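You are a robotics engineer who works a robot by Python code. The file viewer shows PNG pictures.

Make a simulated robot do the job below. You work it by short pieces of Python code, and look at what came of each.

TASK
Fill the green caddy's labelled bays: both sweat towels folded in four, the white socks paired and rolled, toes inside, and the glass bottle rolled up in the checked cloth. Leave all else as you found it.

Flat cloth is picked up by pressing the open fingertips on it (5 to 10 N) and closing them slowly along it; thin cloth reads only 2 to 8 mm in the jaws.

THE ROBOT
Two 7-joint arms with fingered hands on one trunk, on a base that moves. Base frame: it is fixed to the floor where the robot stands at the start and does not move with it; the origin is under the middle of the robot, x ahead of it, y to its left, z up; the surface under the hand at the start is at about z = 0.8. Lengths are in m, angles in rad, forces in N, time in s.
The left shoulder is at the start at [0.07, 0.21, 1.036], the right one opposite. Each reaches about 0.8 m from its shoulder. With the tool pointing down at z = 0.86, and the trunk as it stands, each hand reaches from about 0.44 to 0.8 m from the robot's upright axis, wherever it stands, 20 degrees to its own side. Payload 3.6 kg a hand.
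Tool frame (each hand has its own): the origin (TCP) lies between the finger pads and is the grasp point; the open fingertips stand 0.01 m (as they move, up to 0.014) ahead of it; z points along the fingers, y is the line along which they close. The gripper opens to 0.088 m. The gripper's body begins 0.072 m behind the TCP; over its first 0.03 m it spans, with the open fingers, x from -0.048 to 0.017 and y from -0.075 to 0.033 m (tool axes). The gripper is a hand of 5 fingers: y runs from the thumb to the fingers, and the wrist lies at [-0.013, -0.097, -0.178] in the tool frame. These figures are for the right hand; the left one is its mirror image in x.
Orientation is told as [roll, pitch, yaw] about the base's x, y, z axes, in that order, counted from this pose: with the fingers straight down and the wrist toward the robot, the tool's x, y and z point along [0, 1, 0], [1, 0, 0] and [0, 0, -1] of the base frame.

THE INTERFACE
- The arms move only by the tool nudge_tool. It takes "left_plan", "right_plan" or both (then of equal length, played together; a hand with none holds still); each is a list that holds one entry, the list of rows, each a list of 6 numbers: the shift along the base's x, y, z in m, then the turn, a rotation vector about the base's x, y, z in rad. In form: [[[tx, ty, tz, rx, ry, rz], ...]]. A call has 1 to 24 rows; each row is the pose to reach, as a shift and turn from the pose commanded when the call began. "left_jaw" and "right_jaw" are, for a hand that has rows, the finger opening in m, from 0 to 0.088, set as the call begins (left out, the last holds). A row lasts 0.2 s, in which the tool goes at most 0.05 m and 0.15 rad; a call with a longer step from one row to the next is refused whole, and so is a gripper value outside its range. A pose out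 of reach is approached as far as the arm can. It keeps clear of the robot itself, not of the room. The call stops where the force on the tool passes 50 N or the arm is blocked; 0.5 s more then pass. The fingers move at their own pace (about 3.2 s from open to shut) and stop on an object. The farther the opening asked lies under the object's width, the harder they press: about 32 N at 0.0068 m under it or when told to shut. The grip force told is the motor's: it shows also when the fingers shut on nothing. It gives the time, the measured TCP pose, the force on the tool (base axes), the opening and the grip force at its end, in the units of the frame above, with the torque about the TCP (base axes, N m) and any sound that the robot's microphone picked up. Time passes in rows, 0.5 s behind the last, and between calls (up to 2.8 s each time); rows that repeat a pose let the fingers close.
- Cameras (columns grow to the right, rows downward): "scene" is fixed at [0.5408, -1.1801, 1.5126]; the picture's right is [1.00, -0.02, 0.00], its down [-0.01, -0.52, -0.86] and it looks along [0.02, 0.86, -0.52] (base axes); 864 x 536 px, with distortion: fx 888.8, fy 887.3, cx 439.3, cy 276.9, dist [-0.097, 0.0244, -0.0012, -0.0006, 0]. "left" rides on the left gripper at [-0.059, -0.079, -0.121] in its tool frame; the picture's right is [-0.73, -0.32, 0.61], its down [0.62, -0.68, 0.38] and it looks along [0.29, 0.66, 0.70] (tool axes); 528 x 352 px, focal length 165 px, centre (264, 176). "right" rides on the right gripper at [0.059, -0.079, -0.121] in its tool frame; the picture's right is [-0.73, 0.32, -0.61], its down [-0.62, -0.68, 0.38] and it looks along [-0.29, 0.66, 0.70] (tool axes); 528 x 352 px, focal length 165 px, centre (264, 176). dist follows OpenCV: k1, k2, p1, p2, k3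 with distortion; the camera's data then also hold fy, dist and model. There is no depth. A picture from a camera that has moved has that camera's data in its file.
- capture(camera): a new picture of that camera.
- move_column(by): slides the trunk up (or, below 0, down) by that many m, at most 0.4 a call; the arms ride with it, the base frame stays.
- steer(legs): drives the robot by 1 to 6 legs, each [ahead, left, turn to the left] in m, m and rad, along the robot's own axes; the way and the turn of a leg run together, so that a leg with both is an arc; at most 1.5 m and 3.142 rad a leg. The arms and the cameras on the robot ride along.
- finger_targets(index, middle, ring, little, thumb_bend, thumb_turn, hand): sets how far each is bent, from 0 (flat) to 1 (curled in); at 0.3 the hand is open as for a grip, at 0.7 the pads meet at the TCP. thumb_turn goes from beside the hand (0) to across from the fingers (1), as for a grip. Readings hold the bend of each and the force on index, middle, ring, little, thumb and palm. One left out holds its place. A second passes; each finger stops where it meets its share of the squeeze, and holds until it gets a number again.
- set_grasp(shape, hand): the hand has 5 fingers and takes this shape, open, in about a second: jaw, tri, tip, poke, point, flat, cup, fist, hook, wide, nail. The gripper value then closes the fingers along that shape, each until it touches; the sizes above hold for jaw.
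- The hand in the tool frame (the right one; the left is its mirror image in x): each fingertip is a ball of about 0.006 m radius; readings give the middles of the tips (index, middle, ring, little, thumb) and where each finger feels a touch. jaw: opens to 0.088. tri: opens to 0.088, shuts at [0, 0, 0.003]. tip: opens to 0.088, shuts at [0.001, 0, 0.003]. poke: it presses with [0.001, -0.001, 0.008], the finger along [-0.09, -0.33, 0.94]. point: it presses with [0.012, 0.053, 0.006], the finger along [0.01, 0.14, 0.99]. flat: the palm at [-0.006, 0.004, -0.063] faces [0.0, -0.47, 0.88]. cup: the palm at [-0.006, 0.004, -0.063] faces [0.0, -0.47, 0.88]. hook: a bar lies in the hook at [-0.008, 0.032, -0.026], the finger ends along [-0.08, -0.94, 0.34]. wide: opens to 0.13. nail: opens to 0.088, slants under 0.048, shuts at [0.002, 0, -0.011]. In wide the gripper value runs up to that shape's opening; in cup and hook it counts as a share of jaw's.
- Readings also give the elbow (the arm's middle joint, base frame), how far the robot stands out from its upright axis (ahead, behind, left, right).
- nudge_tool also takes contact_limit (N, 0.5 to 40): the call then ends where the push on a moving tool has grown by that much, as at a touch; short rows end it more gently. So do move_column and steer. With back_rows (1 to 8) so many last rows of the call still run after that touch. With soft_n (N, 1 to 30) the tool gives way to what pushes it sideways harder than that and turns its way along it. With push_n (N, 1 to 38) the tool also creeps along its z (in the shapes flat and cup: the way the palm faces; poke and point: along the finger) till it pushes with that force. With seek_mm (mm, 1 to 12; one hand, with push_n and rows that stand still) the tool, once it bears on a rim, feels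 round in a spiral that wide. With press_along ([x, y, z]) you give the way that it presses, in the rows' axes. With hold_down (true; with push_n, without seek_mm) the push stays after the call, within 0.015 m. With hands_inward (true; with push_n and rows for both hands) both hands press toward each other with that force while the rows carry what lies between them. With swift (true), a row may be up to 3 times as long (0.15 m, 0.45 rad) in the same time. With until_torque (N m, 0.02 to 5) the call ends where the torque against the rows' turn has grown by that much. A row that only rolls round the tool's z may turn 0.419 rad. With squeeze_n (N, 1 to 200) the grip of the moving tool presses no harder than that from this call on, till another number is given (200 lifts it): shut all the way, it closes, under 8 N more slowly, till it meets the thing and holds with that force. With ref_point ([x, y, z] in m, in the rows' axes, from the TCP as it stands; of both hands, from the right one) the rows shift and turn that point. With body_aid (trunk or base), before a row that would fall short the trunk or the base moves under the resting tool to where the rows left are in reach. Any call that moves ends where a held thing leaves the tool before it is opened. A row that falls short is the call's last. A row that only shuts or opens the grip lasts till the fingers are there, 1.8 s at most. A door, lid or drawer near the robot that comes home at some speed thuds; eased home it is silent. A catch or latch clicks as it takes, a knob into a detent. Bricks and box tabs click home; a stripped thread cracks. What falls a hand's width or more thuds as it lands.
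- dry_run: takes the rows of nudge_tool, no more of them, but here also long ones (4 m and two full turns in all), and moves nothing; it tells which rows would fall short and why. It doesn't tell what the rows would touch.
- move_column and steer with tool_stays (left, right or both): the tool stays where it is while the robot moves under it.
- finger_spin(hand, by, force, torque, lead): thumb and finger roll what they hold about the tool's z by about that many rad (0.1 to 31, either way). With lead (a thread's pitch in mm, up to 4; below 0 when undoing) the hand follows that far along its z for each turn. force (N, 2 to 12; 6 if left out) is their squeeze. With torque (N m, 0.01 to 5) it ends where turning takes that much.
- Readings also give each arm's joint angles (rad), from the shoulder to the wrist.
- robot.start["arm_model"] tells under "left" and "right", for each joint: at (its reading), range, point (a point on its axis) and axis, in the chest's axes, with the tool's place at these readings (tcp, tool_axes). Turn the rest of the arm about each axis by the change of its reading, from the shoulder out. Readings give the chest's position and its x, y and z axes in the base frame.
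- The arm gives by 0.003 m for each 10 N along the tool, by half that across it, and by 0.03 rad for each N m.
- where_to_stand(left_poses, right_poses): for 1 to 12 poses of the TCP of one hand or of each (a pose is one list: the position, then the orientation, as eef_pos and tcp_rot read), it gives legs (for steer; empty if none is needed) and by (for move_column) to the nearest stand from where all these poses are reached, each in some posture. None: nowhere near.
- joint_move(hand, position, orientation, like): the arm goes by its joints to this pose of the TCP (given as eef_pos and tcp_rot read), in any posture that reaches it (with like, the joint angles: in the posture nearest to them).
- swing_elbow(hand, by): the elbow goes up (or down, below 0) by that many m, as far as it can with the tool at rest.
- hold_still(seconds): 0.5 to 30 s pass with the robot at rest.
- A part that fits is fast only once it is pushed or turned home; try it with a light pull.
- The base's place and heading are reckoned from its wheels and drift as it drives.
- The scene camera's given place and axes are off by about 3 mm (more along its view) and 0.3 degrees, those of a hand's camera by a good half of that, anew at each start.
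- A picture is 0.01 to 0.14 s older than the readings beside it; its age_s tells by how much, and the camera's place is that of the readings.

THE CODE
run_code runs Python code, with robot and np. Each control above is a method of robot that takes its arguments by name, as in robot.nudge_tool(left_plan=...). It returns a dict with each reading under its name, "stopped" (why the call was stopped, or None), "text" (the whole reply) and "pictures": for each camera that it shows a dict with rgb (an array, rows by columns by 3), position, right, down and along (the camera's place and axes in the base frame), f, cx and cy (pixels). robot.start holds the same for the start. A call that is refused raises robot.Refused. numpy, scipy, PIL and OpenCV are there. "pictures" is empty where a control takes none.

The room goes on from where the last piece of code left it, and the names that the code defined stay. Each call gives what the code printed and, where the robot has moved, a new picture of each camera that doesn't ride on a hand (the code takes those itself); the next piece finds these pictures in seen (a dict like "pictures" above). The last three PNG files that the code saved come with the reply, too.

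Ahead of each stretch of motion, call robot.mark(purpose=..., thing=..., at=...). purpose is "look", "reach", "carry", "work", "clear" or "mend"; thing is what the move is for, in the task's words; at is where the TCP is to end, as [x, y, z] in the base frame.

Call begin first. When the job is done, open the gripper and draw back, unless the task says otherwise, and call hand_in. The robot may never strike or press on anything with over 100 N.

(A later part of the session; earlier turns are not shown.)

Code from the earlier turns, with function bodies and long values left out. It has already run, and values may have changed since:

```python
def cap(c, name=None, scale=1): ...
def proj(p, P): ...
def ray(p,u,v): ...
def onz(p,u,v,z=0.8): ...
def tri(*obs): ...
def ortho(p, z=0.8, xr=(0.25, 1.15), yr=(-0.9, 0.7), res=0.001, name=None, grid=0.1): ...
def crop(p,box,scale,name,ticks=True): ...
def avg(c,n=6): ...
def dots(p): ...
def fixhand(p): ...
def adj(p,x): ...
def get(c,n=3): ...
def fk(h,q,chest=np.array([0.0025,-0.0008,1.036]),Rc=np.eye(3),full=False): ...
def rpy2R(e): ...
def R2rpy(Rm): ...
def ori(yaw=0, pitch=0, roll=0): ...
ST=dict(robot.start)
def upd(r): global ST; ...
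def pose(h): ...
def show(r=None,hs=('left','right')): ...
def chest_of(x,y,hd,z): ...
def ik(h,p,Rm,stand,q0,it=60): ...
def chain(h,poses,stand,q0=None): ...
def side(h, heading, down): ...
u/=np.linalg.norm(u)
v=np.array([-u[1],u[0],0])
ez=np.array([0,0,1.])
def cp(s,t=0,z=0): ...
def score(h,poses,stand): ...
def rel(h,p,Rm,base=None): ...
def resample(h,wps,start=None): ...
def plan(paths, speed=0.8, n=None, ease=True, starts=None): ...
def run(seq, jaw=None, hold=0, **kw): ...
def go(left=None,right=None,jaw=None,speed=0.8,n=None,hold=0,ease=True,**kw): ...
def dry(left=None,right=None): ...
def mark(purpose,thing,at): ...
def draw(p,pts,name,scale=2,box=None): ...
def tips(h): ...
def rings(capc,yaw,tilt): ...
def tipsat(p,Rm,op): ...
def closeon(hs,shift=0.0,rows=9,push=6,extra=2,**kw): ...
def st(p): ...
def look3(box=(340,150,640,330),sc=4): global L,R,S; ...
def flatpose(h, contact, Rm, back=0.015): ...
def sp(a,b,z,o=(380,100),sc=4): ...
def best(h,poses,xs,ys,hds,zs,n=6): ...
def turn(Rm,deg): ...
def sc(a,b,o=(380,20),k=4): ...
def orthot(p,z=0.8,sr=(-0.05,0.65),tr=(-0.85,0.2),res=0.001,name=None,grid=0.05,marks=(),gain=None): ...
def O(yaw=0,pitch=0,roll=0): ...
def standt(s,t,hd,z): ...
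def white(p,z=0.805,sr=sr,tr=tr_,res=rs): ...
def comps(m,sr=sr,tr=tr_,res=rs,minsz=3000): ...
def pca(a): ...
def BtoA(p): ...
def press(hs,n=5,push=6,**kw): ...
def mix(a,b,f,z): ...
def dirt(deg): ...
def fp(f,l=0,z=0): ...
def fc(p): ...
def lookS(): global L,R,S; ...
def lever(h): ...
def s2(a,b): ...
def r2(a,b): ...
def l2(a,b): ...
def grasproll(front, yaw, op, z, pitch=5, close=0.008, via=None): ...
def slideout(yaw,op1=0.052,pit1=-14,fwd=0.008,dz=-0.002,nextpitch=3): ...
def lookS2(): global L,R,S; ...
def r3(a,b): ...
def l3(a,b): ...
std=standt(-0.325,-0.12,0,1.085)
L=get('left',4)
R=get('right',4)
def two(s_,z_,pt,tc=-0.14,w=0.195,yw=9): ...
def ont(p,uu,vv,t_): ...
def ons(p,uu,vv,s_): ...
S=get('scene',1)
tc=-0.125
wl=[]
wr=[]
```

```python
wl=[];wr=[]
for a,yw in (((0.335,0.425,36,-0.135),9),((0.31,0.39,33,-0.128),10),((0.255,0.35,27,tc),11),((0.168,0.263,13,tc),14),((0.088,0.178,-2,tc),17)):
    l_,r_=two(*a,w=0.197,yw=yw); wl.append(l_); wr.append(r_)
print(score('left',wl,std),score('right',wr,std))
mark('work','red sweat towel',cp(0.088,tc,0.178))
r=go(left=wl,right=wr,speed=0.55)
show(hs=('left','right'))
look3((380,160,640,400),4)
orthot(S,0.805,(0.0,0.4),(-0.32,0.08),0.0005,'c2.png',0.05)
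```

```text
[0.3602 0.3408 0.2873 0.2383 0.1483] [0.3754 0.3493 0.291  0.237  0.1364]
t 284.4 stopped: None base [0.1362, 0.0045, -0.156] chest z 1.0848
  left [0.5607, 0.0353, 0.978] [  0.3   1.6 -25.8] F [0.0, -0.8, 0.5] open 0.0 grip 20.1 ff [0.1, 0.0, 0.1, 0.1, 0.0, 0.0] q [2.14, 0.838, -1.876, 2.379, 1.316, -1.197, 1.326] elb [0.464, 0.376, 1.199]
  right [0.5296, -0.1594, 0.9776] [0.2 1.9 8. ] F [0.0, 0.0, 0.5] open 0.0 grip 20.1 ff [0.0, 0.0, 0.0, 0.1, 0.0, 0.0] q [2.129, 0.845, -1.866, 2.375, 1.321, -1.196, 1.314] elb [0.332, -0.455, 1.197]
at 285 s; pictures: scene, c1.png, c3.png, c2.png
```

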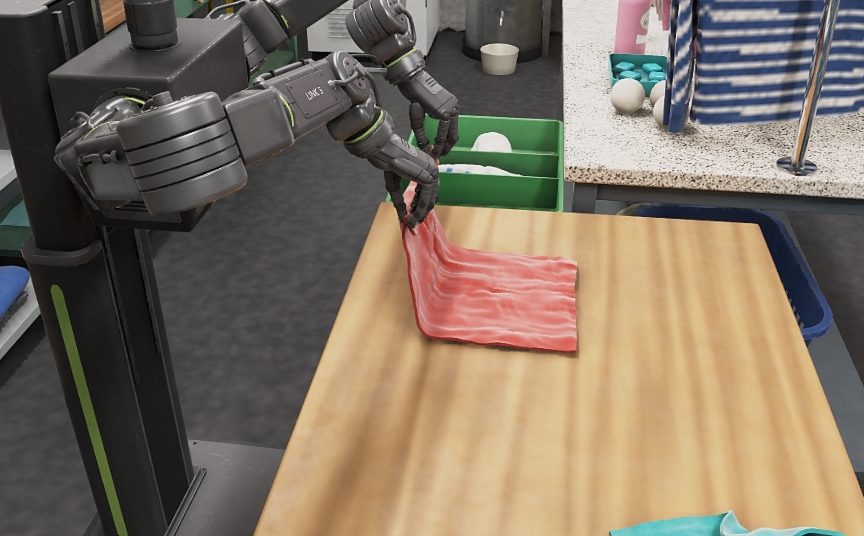

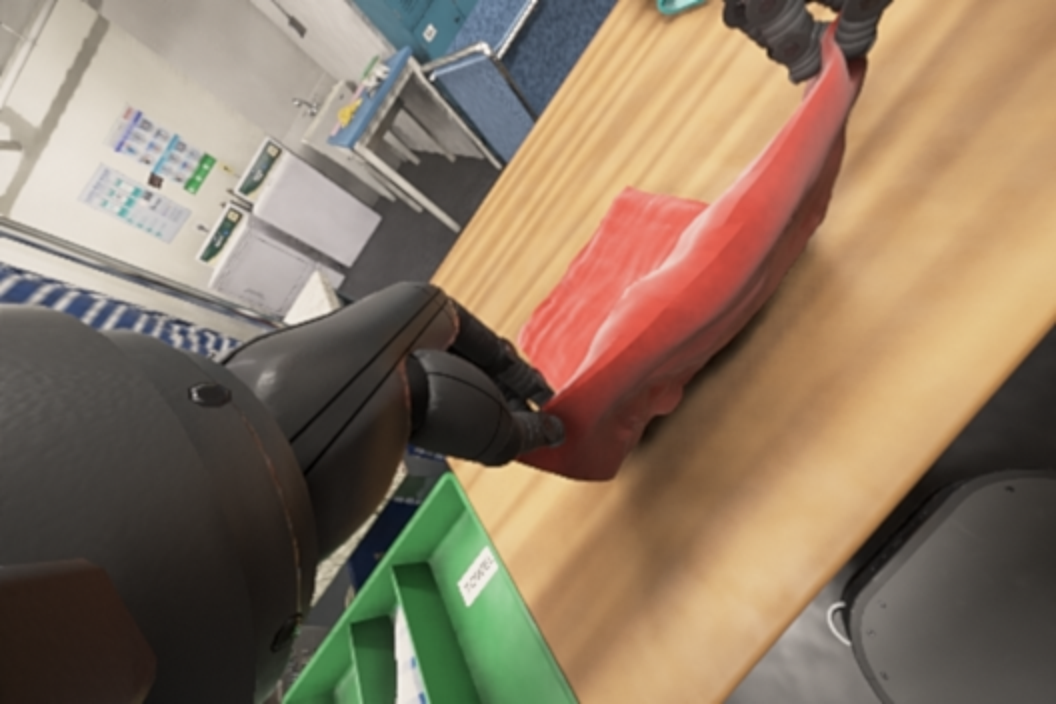

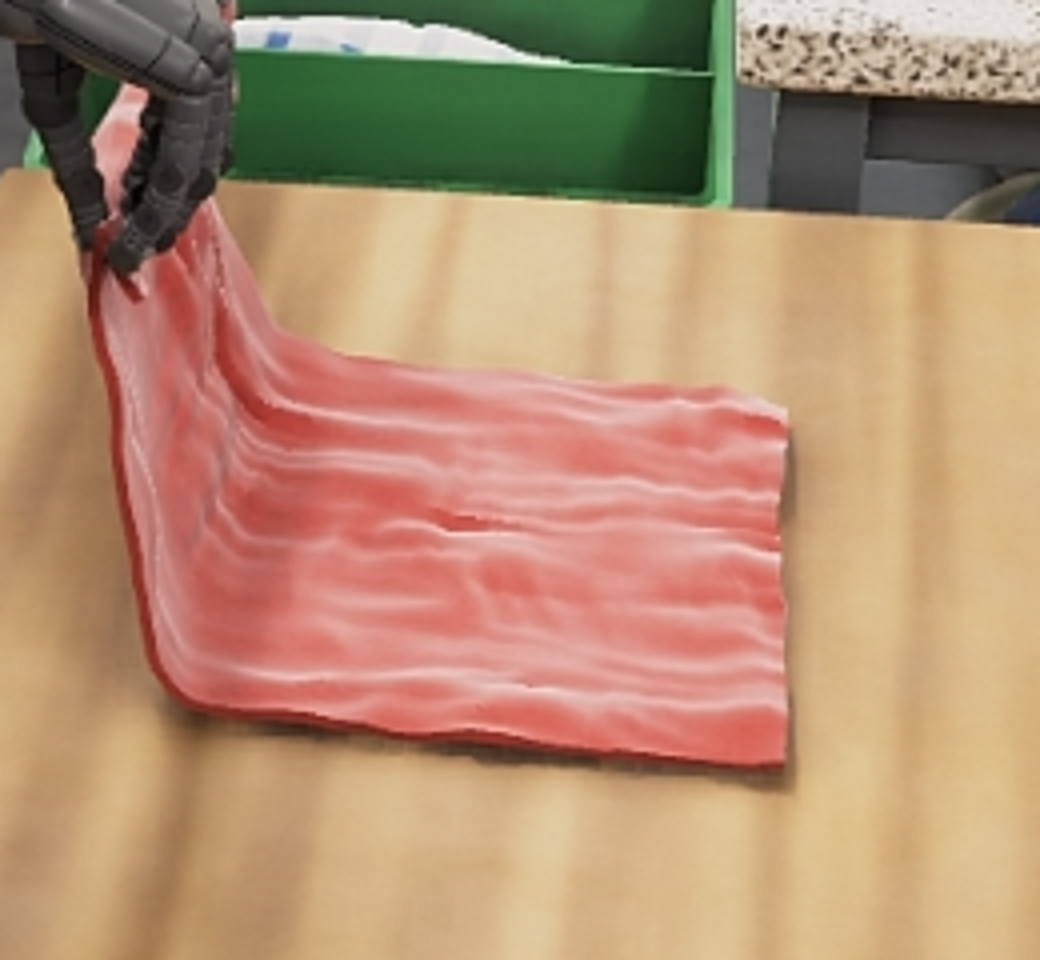

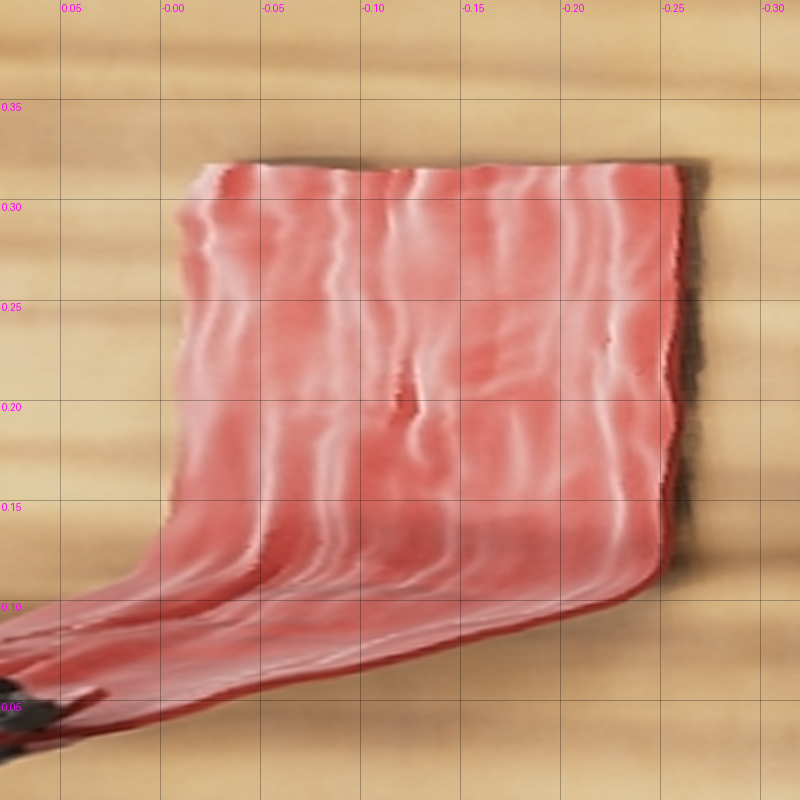

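```python
wl=[];wr=[]
for a,yw in (((0.15,0.152,4,-0.131),14),((0.213,0.105,8,-0.136),11),((0.257,0.056,6,-0.1375),9),((0.270,0.027,1,-0.1375),8)):
    l_,r_=two(*a,w=0.199,yw=yw); wl.append(l_); wr.append(r_)
mark('work','red sweat towel',cp(0.27,-0.1375,0.027))
r=go(left=wl,right=wr,speed=0.5)
show(hs=('left','right'))
look3((380,200,640,400),4)
```

```text
t 287.5 stopped: None base [0.1362, 0.0045, -0.156] chest z 1.0855
  left [0.7384, -0.0045, 0.8276] [ -0.3  -0.9 -17. ] F [-0.6, -0.4, 2.3] open 0.0 grip 20.0 ff [0.0, 0.0, 0.0, 0.1, 0.0, 0.0] q [1.714, 0.529, -2.021, 1.676, 0.96, -0.894, 1.335] elb [0.533, 0.287, 1.113]
  right [0.7069, -0.2012, 0.8273] [-0.1 -1.2 -0.9] F [-0.2, -0.3, 0.3] open 0.0 grip 19.8 ff [0.0, 0.0, 0.0, 0.0, 0.0, 0.0] q [1.719, 0.595, -2.03, 1.702, 0.948, -0.874, 1.299] elb [0.413, -0.4059, 1.113]
at 288 s; pictures: scene, c1.png, c2.png, c3.png
```

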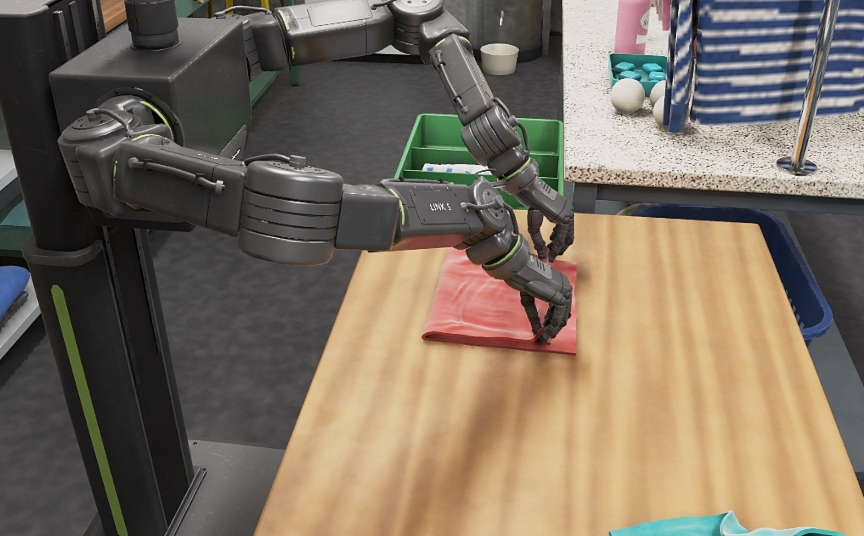

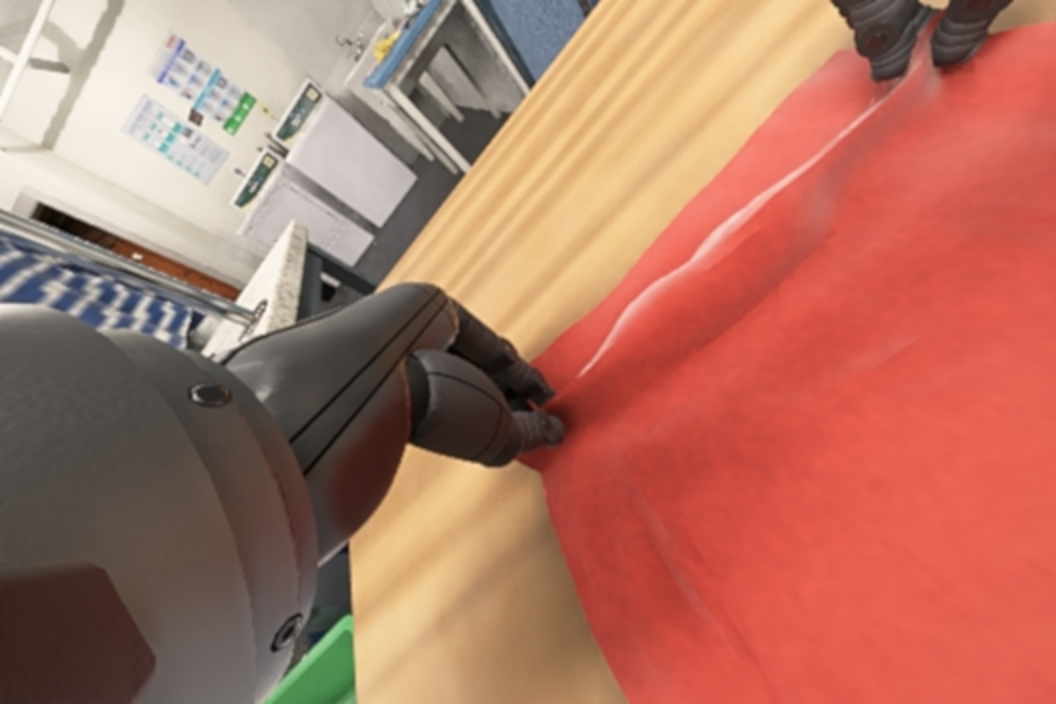

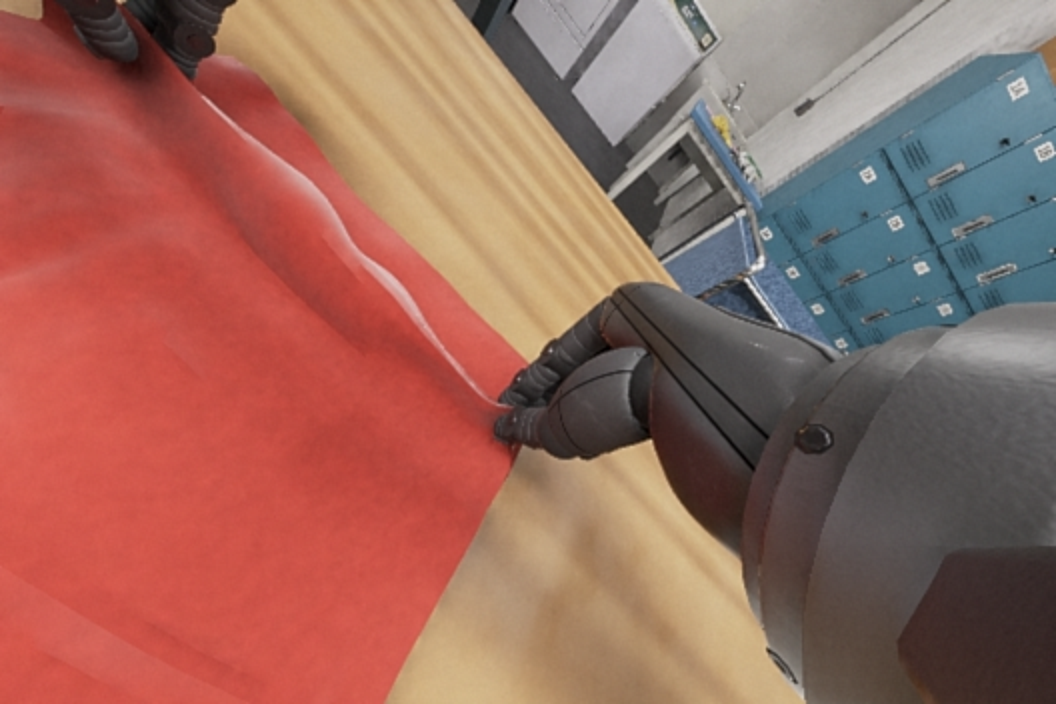

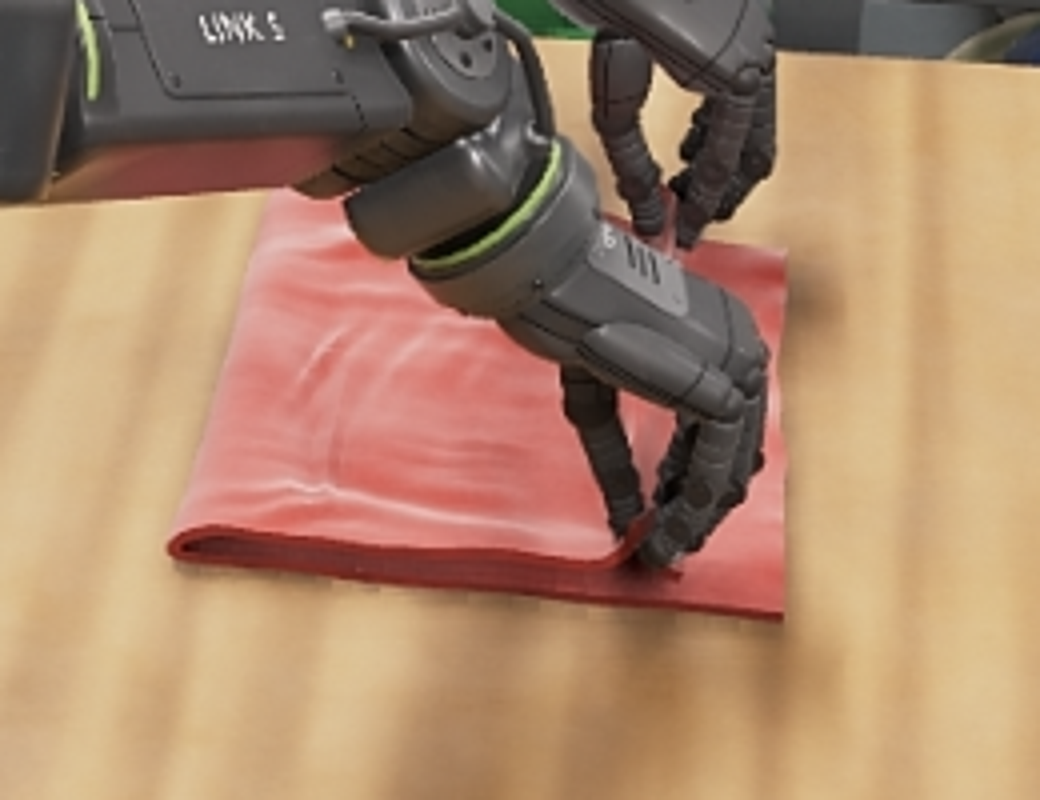

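```python
mark('clear','red sweat towel',cp(0.29,-0.1375,0.03))
seq={}
for h in ('left','right'):
    p,Rm=pose(h)
    seq[h]=[(p+u*0.02*min(1,(i+1)/7)-ez*0.002*min(1,i+1),Rm) for i in range(8)]
r=run(seq,{'left':0.046,'right':0.046})
show(hs=('left','right'))
look3((380,200,640,400),4)
```

```text
t 289.4 stopped: None base [0.1362, 0.0045, -0.156] chest z 1.0854
  left [0.7585, -0.0076, 0.8243] [ -0.3  -0.9 -17. ] F [-0.4, -0.4, 1.0] open 0.0446 grip 0.1 ff [0.0, 0.0, 0.0, 0.1, 0.1, 0.0] q [1.693, 0.496, -2.011, 1.576, 0.998, -0.86, 1.269] elb [0.536, 0.277, 1.108]
  right [0.7275, -0.2036, 0.8249] [-0.1 -1.2 -0.9] F [-0.1, 0.0, 0.4] open 0.0456 grip 0.0 ff [0.1, 0.0, 0.0, 0.0, 0.0, 0.0] q [1.7, 0.557, -2.019, 1.602, 0.991, -0.84, 1.234] elb [0.421, -0.397, 1.108]
at 289 s; pictures: scene, c1.png, c2.png, c3.png
```

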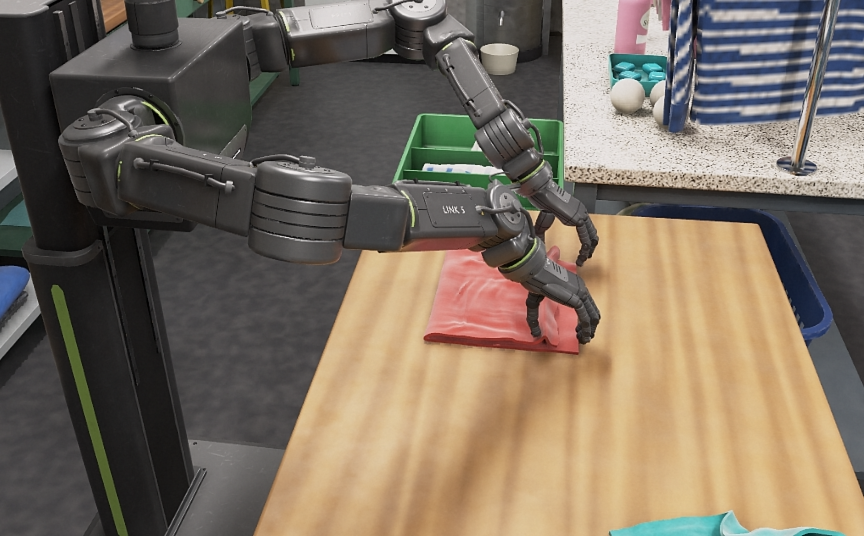

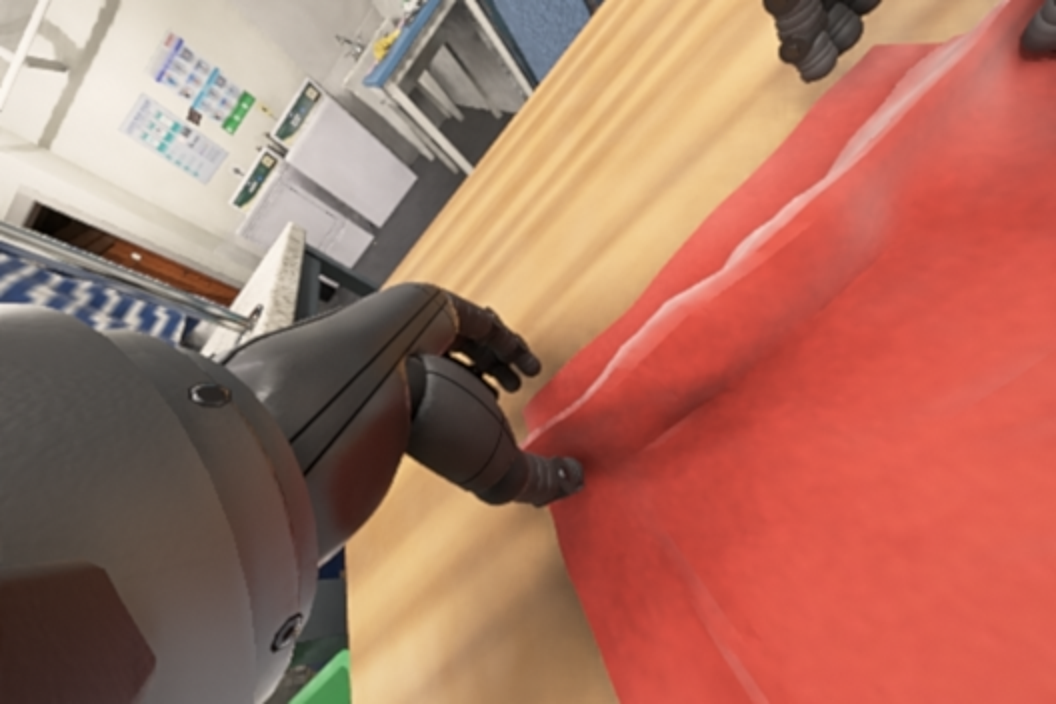

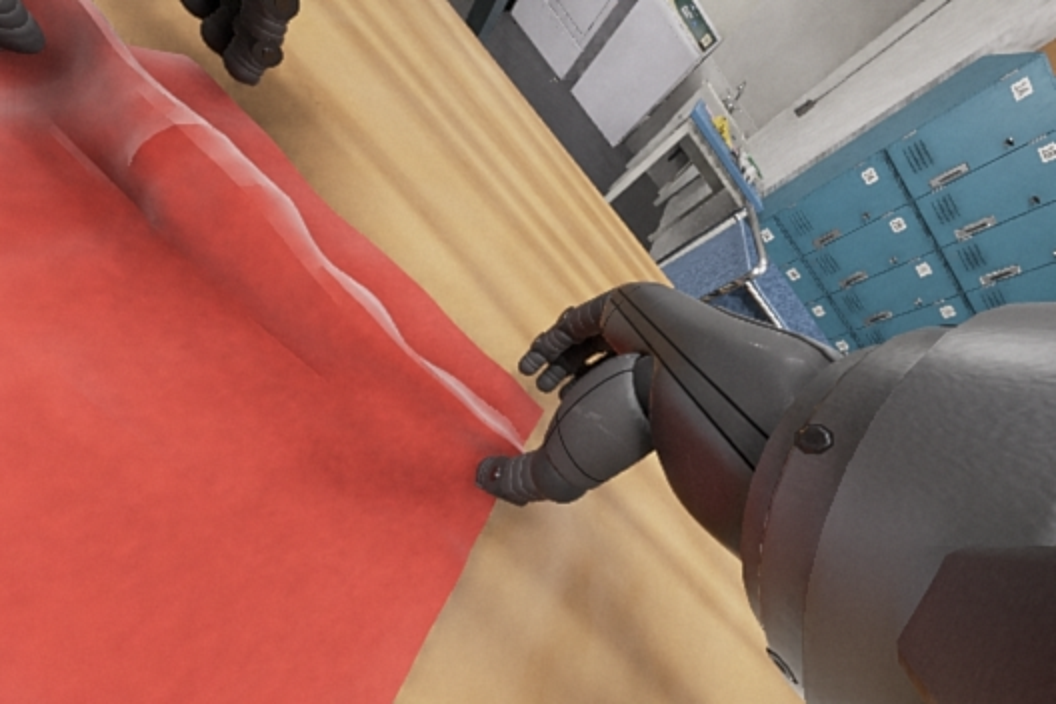

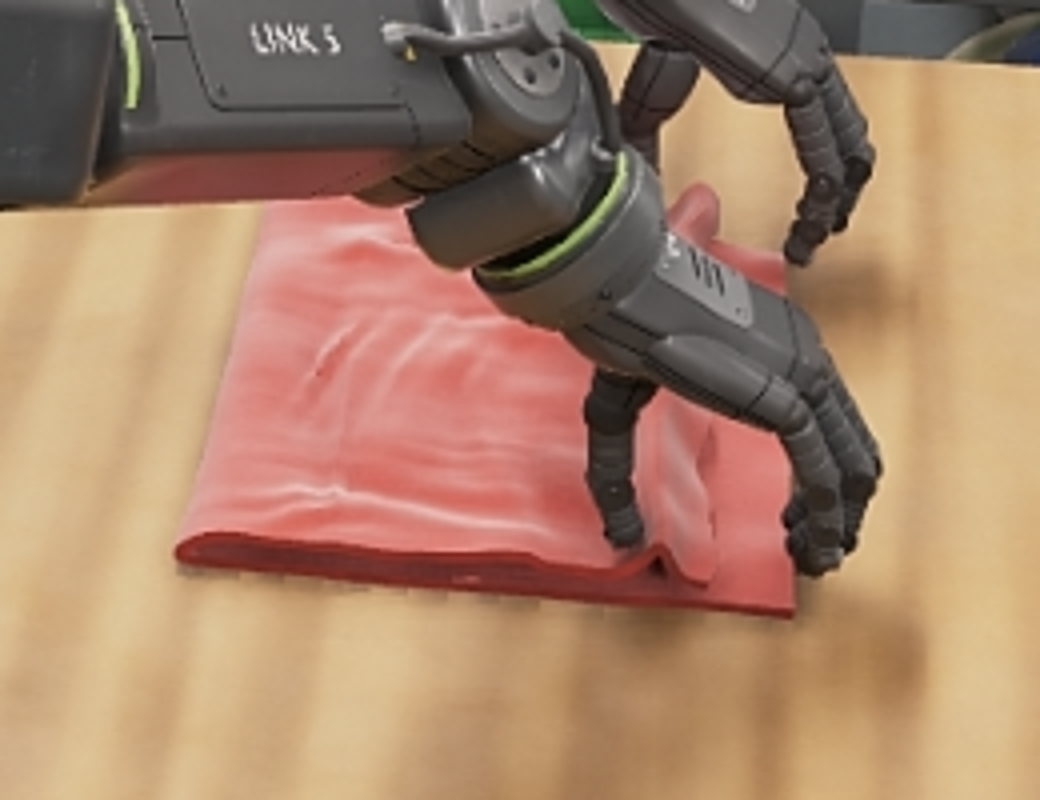

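```python
S=get('scene',8);L=get('left',6);R=get('right',6)
for n_,uu,vv in (('apex',545,336),('end',557,345.5),('low edge',578.5,353),('fold',424,338.5),('flat',525,341)): print(n_,ont(S,uu,vv,-0.255).round(3))
for n_,uu,vv in (('apexL',555,246),('footL',559,259)): print(n_,ont(S,uu,vv,-0.02).round(3))
for h in ('left','right'): print([np.round(st(t),3) for t in tips(h)])
crop(S,(520,235,600,365),8,'o1.png')
crop(R,(0,0,160,110),6,'o2.png')
crop(L,(370,0,528,110),6,'o3.png')
```

```text
apex [ 0.275 -0.255  0.023]
end [ 0.292 -0.255  0.009]
low edge [ 0.322 -0.255 -0.001]
fold [ 0.112 -0.255  0.003]
flat [ 0.249 -0.255  0.012]
apexL [ 0.283 -0.02   0.029]
footL [ 0.291 -0.02   0.006]
[array([ 0.317, -0.046,  0.023]), array([ 0.32 , -0.032,  0.022]), array([ 0.324, -0.02 ,  0.025]), array([ 0.325, -0.006,  0.035]), array([ 0.26 , -0.034,  0.021])]
[array([ 0.318, -0.227,  0.023]), array([ 0.32 , -0.242,  0.021]), array([ 0.322, -0.255,  0.026]), array([ 0.326, -0.267,  0.036]), array([ 0.26 , -0.241,  0.022])]
at 289 s; pictures: o1.png, o2.png, o3.png
```

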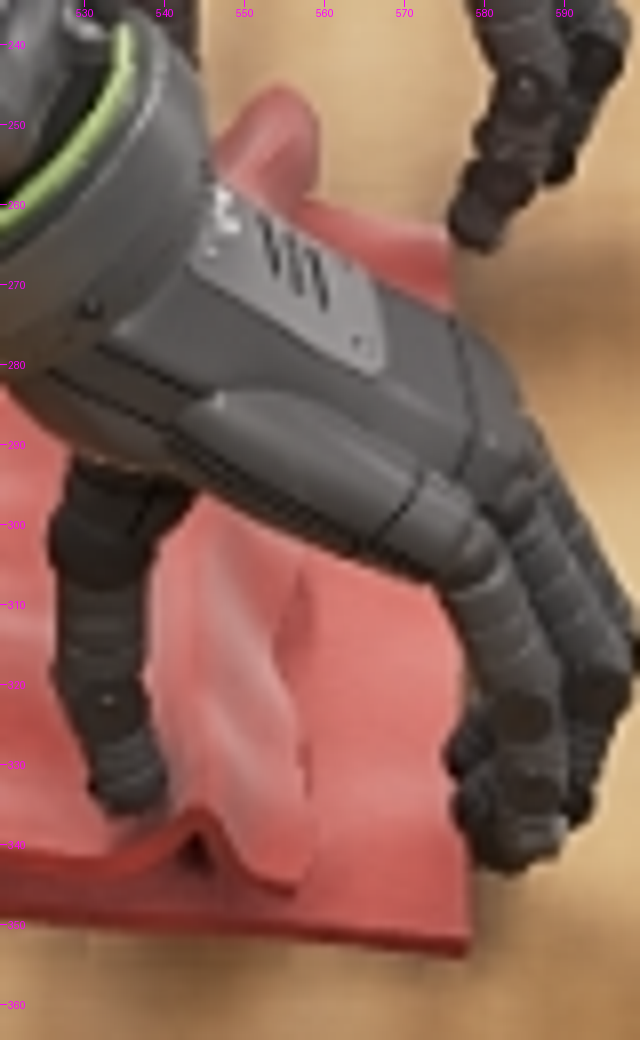

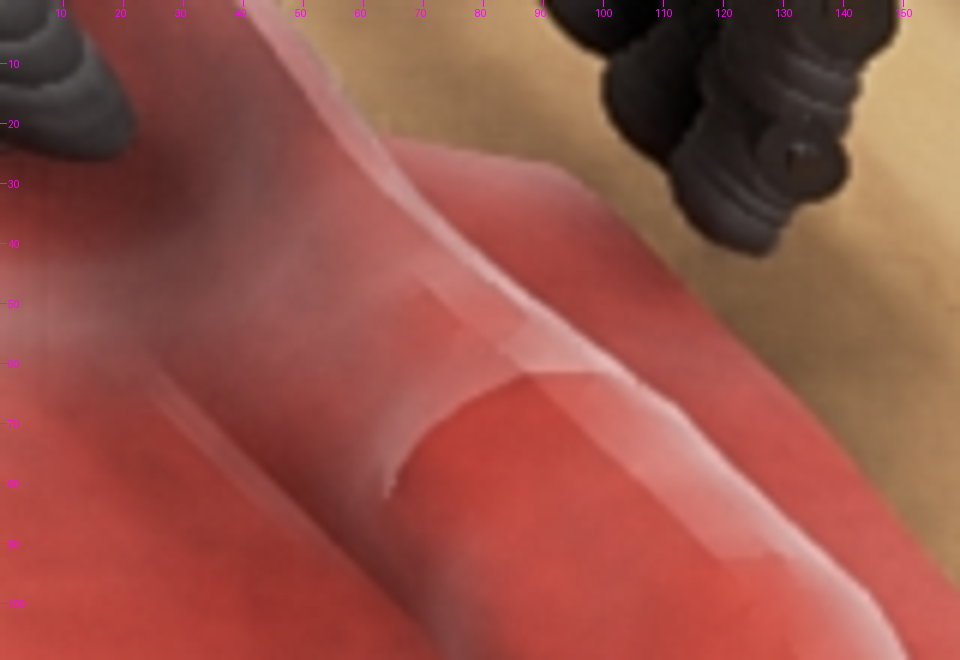

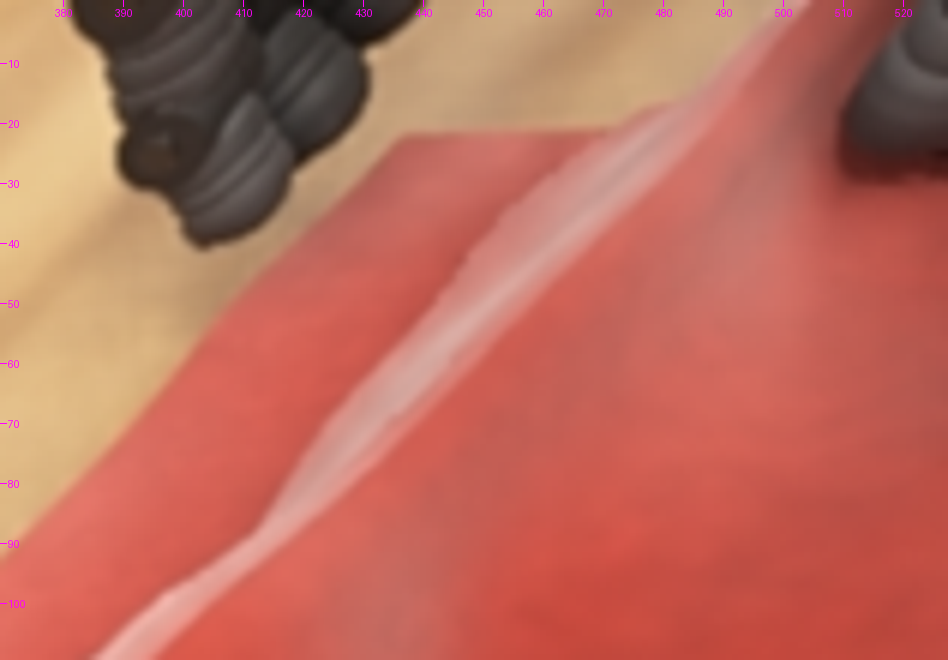

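```python
tm=-0.1345
pl,Rl_=pose('left'); pr,Rr_=pose('right')
wl=[(pl+ez*0.035,Rl_),(cp(0.2,-0.06,0.085),O(-50)),(cp(0.137,tm+0.005,0.06),O(-90))]
wr=[(pr+ez*0.035,Rr_),(cp(0.275,-0.215,0.085),O(50)),(cp(0.257,tm-0.005,0.06),O(90))]
print(score('left',wl,std),score('right',wr,std))
dry(left=wl+[(cp(0.137,tm,0.02),O(-90))],right=wr+[(cp(0.257,tm,0.02),O(90))])
for s0 in (-0.325,-0.36,-0.40):
  for t0 in (0.12,0.18,0.24):
    sd=standt(s0,t0,0,1.085)
    print(s0,t0,score('left',[(cp(0.05,0.25,0.16),O(-90)),(cp(0.05,0.2,0.05),O(-90)),(cp(0.05,0.28,-0.06),O(-90))],sd),score('right',[(cp(0.17,0.25,0.16),O(90)),(cp(0.17,0.2,0.05),O(90)),(cp(0.17,0.28,-0.06),O(90))],sd))
```

```text
[0.3448 0.4763 0.4457] [0.3579 0.471  0.2723]
every row is in reach
-0.325 0.12 [0.3027 0.3138 0.4658] [0.3409 0.4357 0.4024]
-0.325 0.18 [0.3154 0.3604 0.4548] [0.3345 0.4225 0.5233]
-0.325 0.24 [0.3691 0.4482 0.4854] [0.3146 0.3977 0.5177]
-0.36 0.12 [0.2816 0.4527 0.5494] [0.2895 0.39   0.3056]
-0.36 0.18 [0.3433 0.4869 0.5778] [0.2873 0.3776 0.4736]
-0.36 0.24 [0.3875 0.5037 0.5909] [0.2705 0.3532 0.4663]
-0.4 0.12 [0.2539 0.4234 0.489 ] [ 0.2102  0.3244 -0.0309]
-0.4 0.18 [0.3105 0.4549 0.5286] [0.2191 0.3152 0.3758]
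-0.4 0.24 [0.3518 0.4742 0.5531] [0.2082 0.2925 0.3944]
at 289 s; pictures: scene
```

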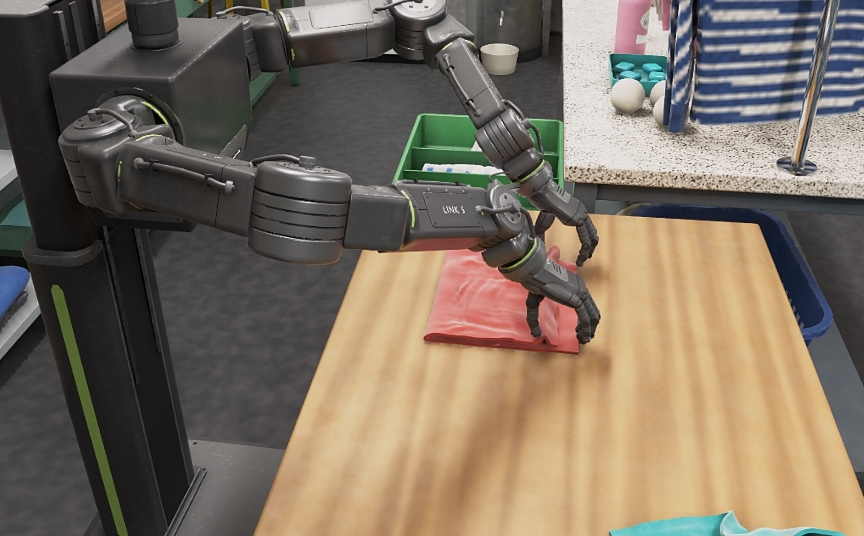

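```python
mark('reach','red sweat towel',cp(0.2,tm,0.06))
r=go(left=wl,right=wr,jaw={'left':0.05,'right':0.05},speed=0.8)
show(hs=('left','right'))
look3((380,200,640,400),4)
orthot(L,0.81,(0.05,0.38),(-0.30,0.03),0.0004,'c1.png',0.05)
orthot(R,0.81,(0.05,0.38),(-0.30,0.03),0.0004,'c2.png',0.05)
```

```text
t 293.1 stopped: None base [0.1362, 0.0045, -0.156] chest z 1.0828
  left [0.5931, -0.0739, 0.8607] [  0.1   0.2 -99.1] F [0.2, -1.2, 0.7] open 0.0492 grip 0.0 ff [0.0, 0.0, 0.0, 0.0, 0.0, 0.0] q [1.656, 0.559, -1.812, 1.785, 1.899, -0.773, -0.51] elb [0.532, 0.294, 1.1]
  right [0.7099, -0.103, 0.8598] [ 0.   0.3 80.8] F [0.0, -0.5, -0.2] open 0.0488 grip 0.1 ff [0.0, 0.0, 0.0, 0.0, 0.0, 0.0] q [1.518, 0.374, -1.627, 1.157, 2.059, -1.054, -0.941] elb [0.451, -0.346, 1.066]
at 293 s; pictures: scene, c3.png, c1.png, c2.png
```

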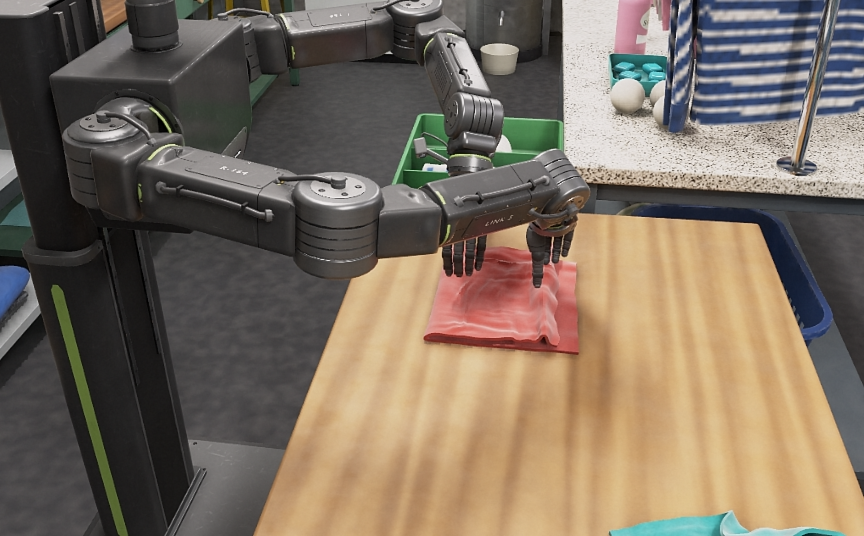

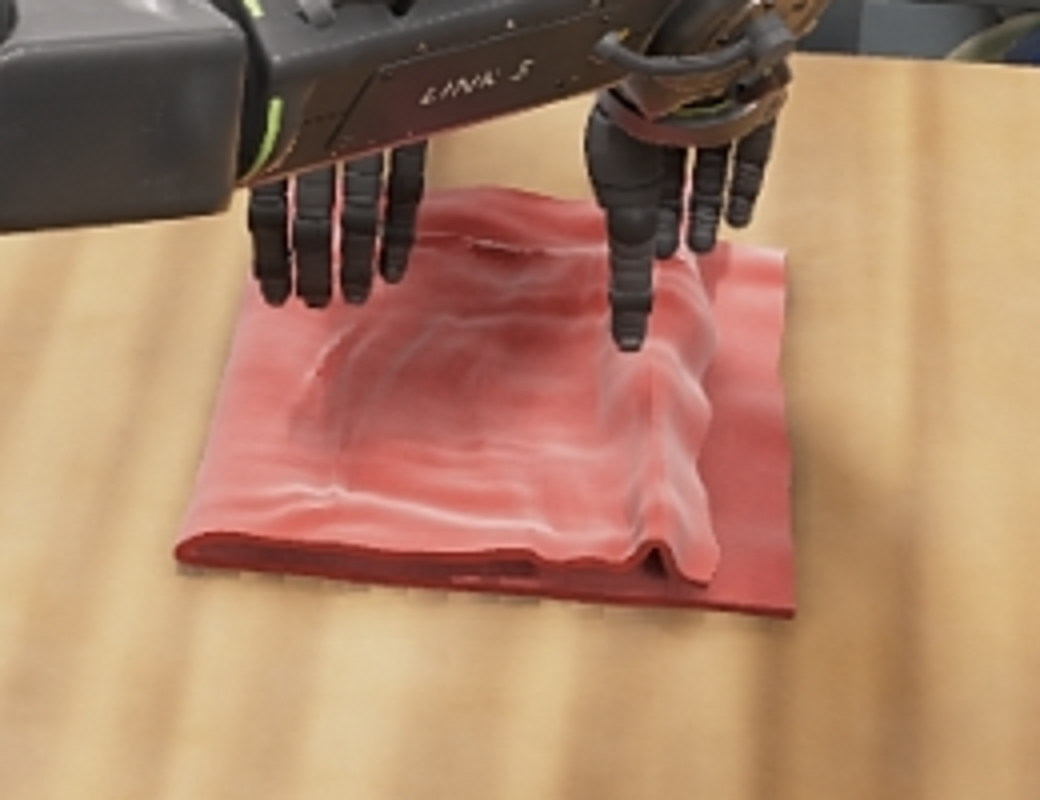

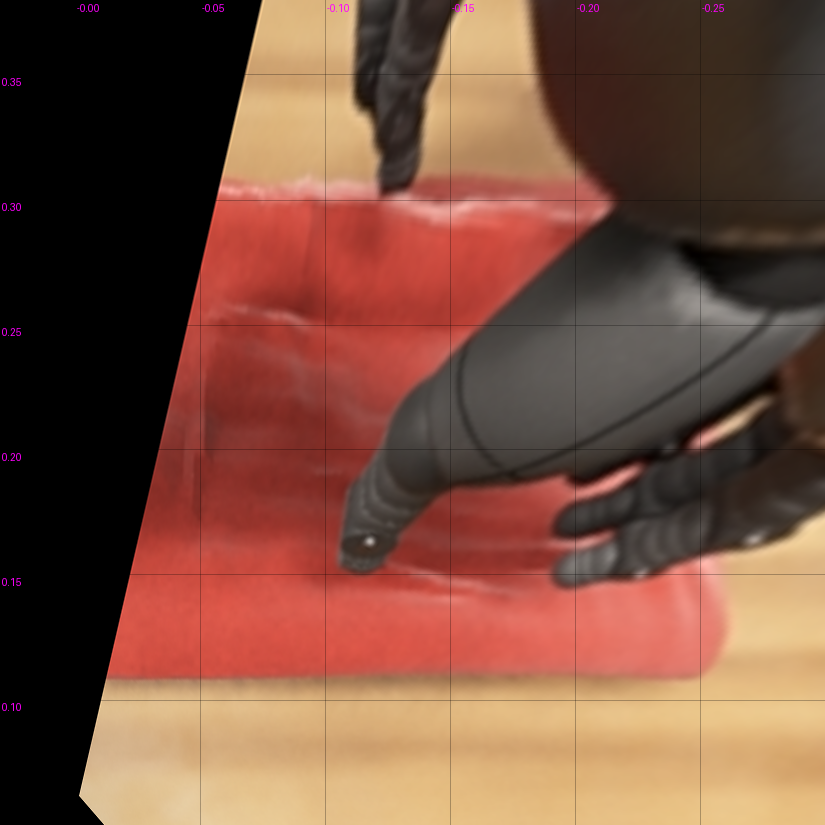

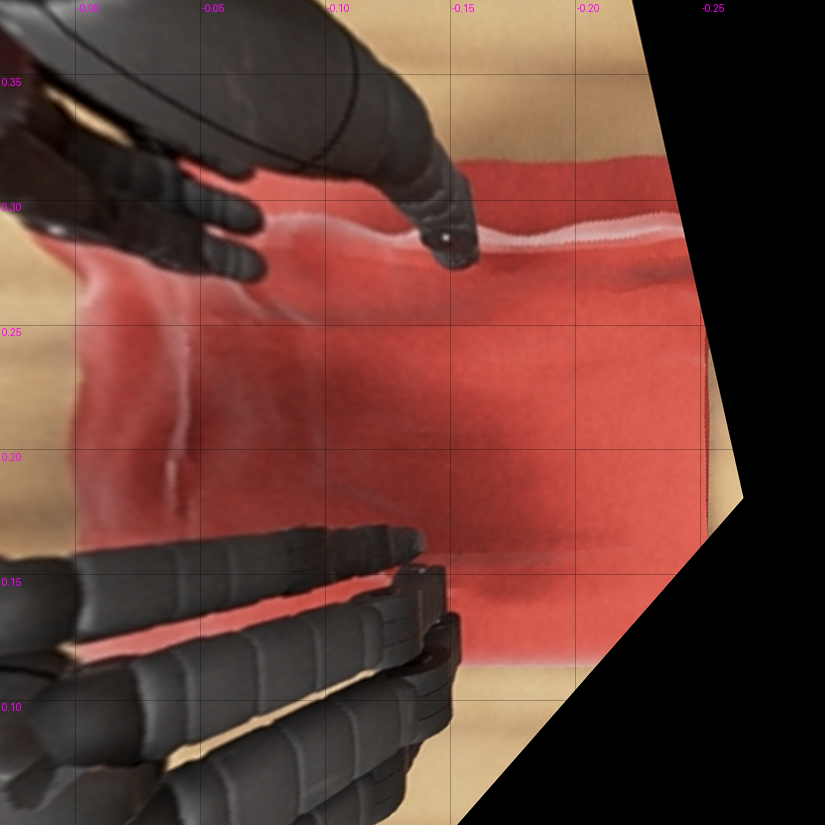

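```python
tm=-0.131
mark('reach','red sweat towel',cp(0.19,tm,0.02))
r=go(left=[(cp(0.134,tm,0.026),O(-90))],right=[(cp(0.247,tm,0.026),O(90))],speed=0.4)
r=press(['left','right'],6,7)
show(hs=('left','right')); print(lever('left'),lever('right'))
for h in ('left','right'): print([np.round(st(t),3) for t in tips(h)])
look3((400,220,620,380),4)
```

```text
t 295.8 stopped: None base [0.1362, 0.0045, -0.156] chest z 1.0849
  left [0.5898, -0.0753, 0.8159] [  0.1  -0.3 -99. ] F [0.4, 0.0, 3.8] open 0.0507 grip 0.0 ff [0.0, 0.0, 0.0, 0.1, 0.1, 0.0] q [1.562, 0.545, -1.845, 1.759, 1.827, -0.702, -0.527] elb [0.533, 0.289, 1.075]
  right [0.7012, -0.093, 0.8179] [ 0.  -0.2 81.2] F [0.3, 0.1, 1.3] open 0.0488 grip 0.1 ff [0.0, 0.1, 0.1, 0.1, 0.0, 0.0] q [1.449, 0.363, -1.656, 1.166, 2.044, -0.974, -0.969] elb [0.451, -0.343, 1.046]
0.0026 -0.0415
[array([ 0.129, -0.163,  0.012]), array([ 0.143, -0.162,  0.013]), array([ 0.158, -0.162,  0.016]), array([ 0.17 , -0.163,  0.026]), array([ 0.134, -0.099,  0.013])]
[array([ 0.242, -0.101,  0.015]), array([ 0.256, -0.1  ,  0.015]), array([ 0.269, -0.099,  0.018]), array([ 0.283, -0.098,  0.028]), array([ 0.248, -0.164,  0.015])]
at 296 s; pictures: scene, c1.png, c2.png, c3.png
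```

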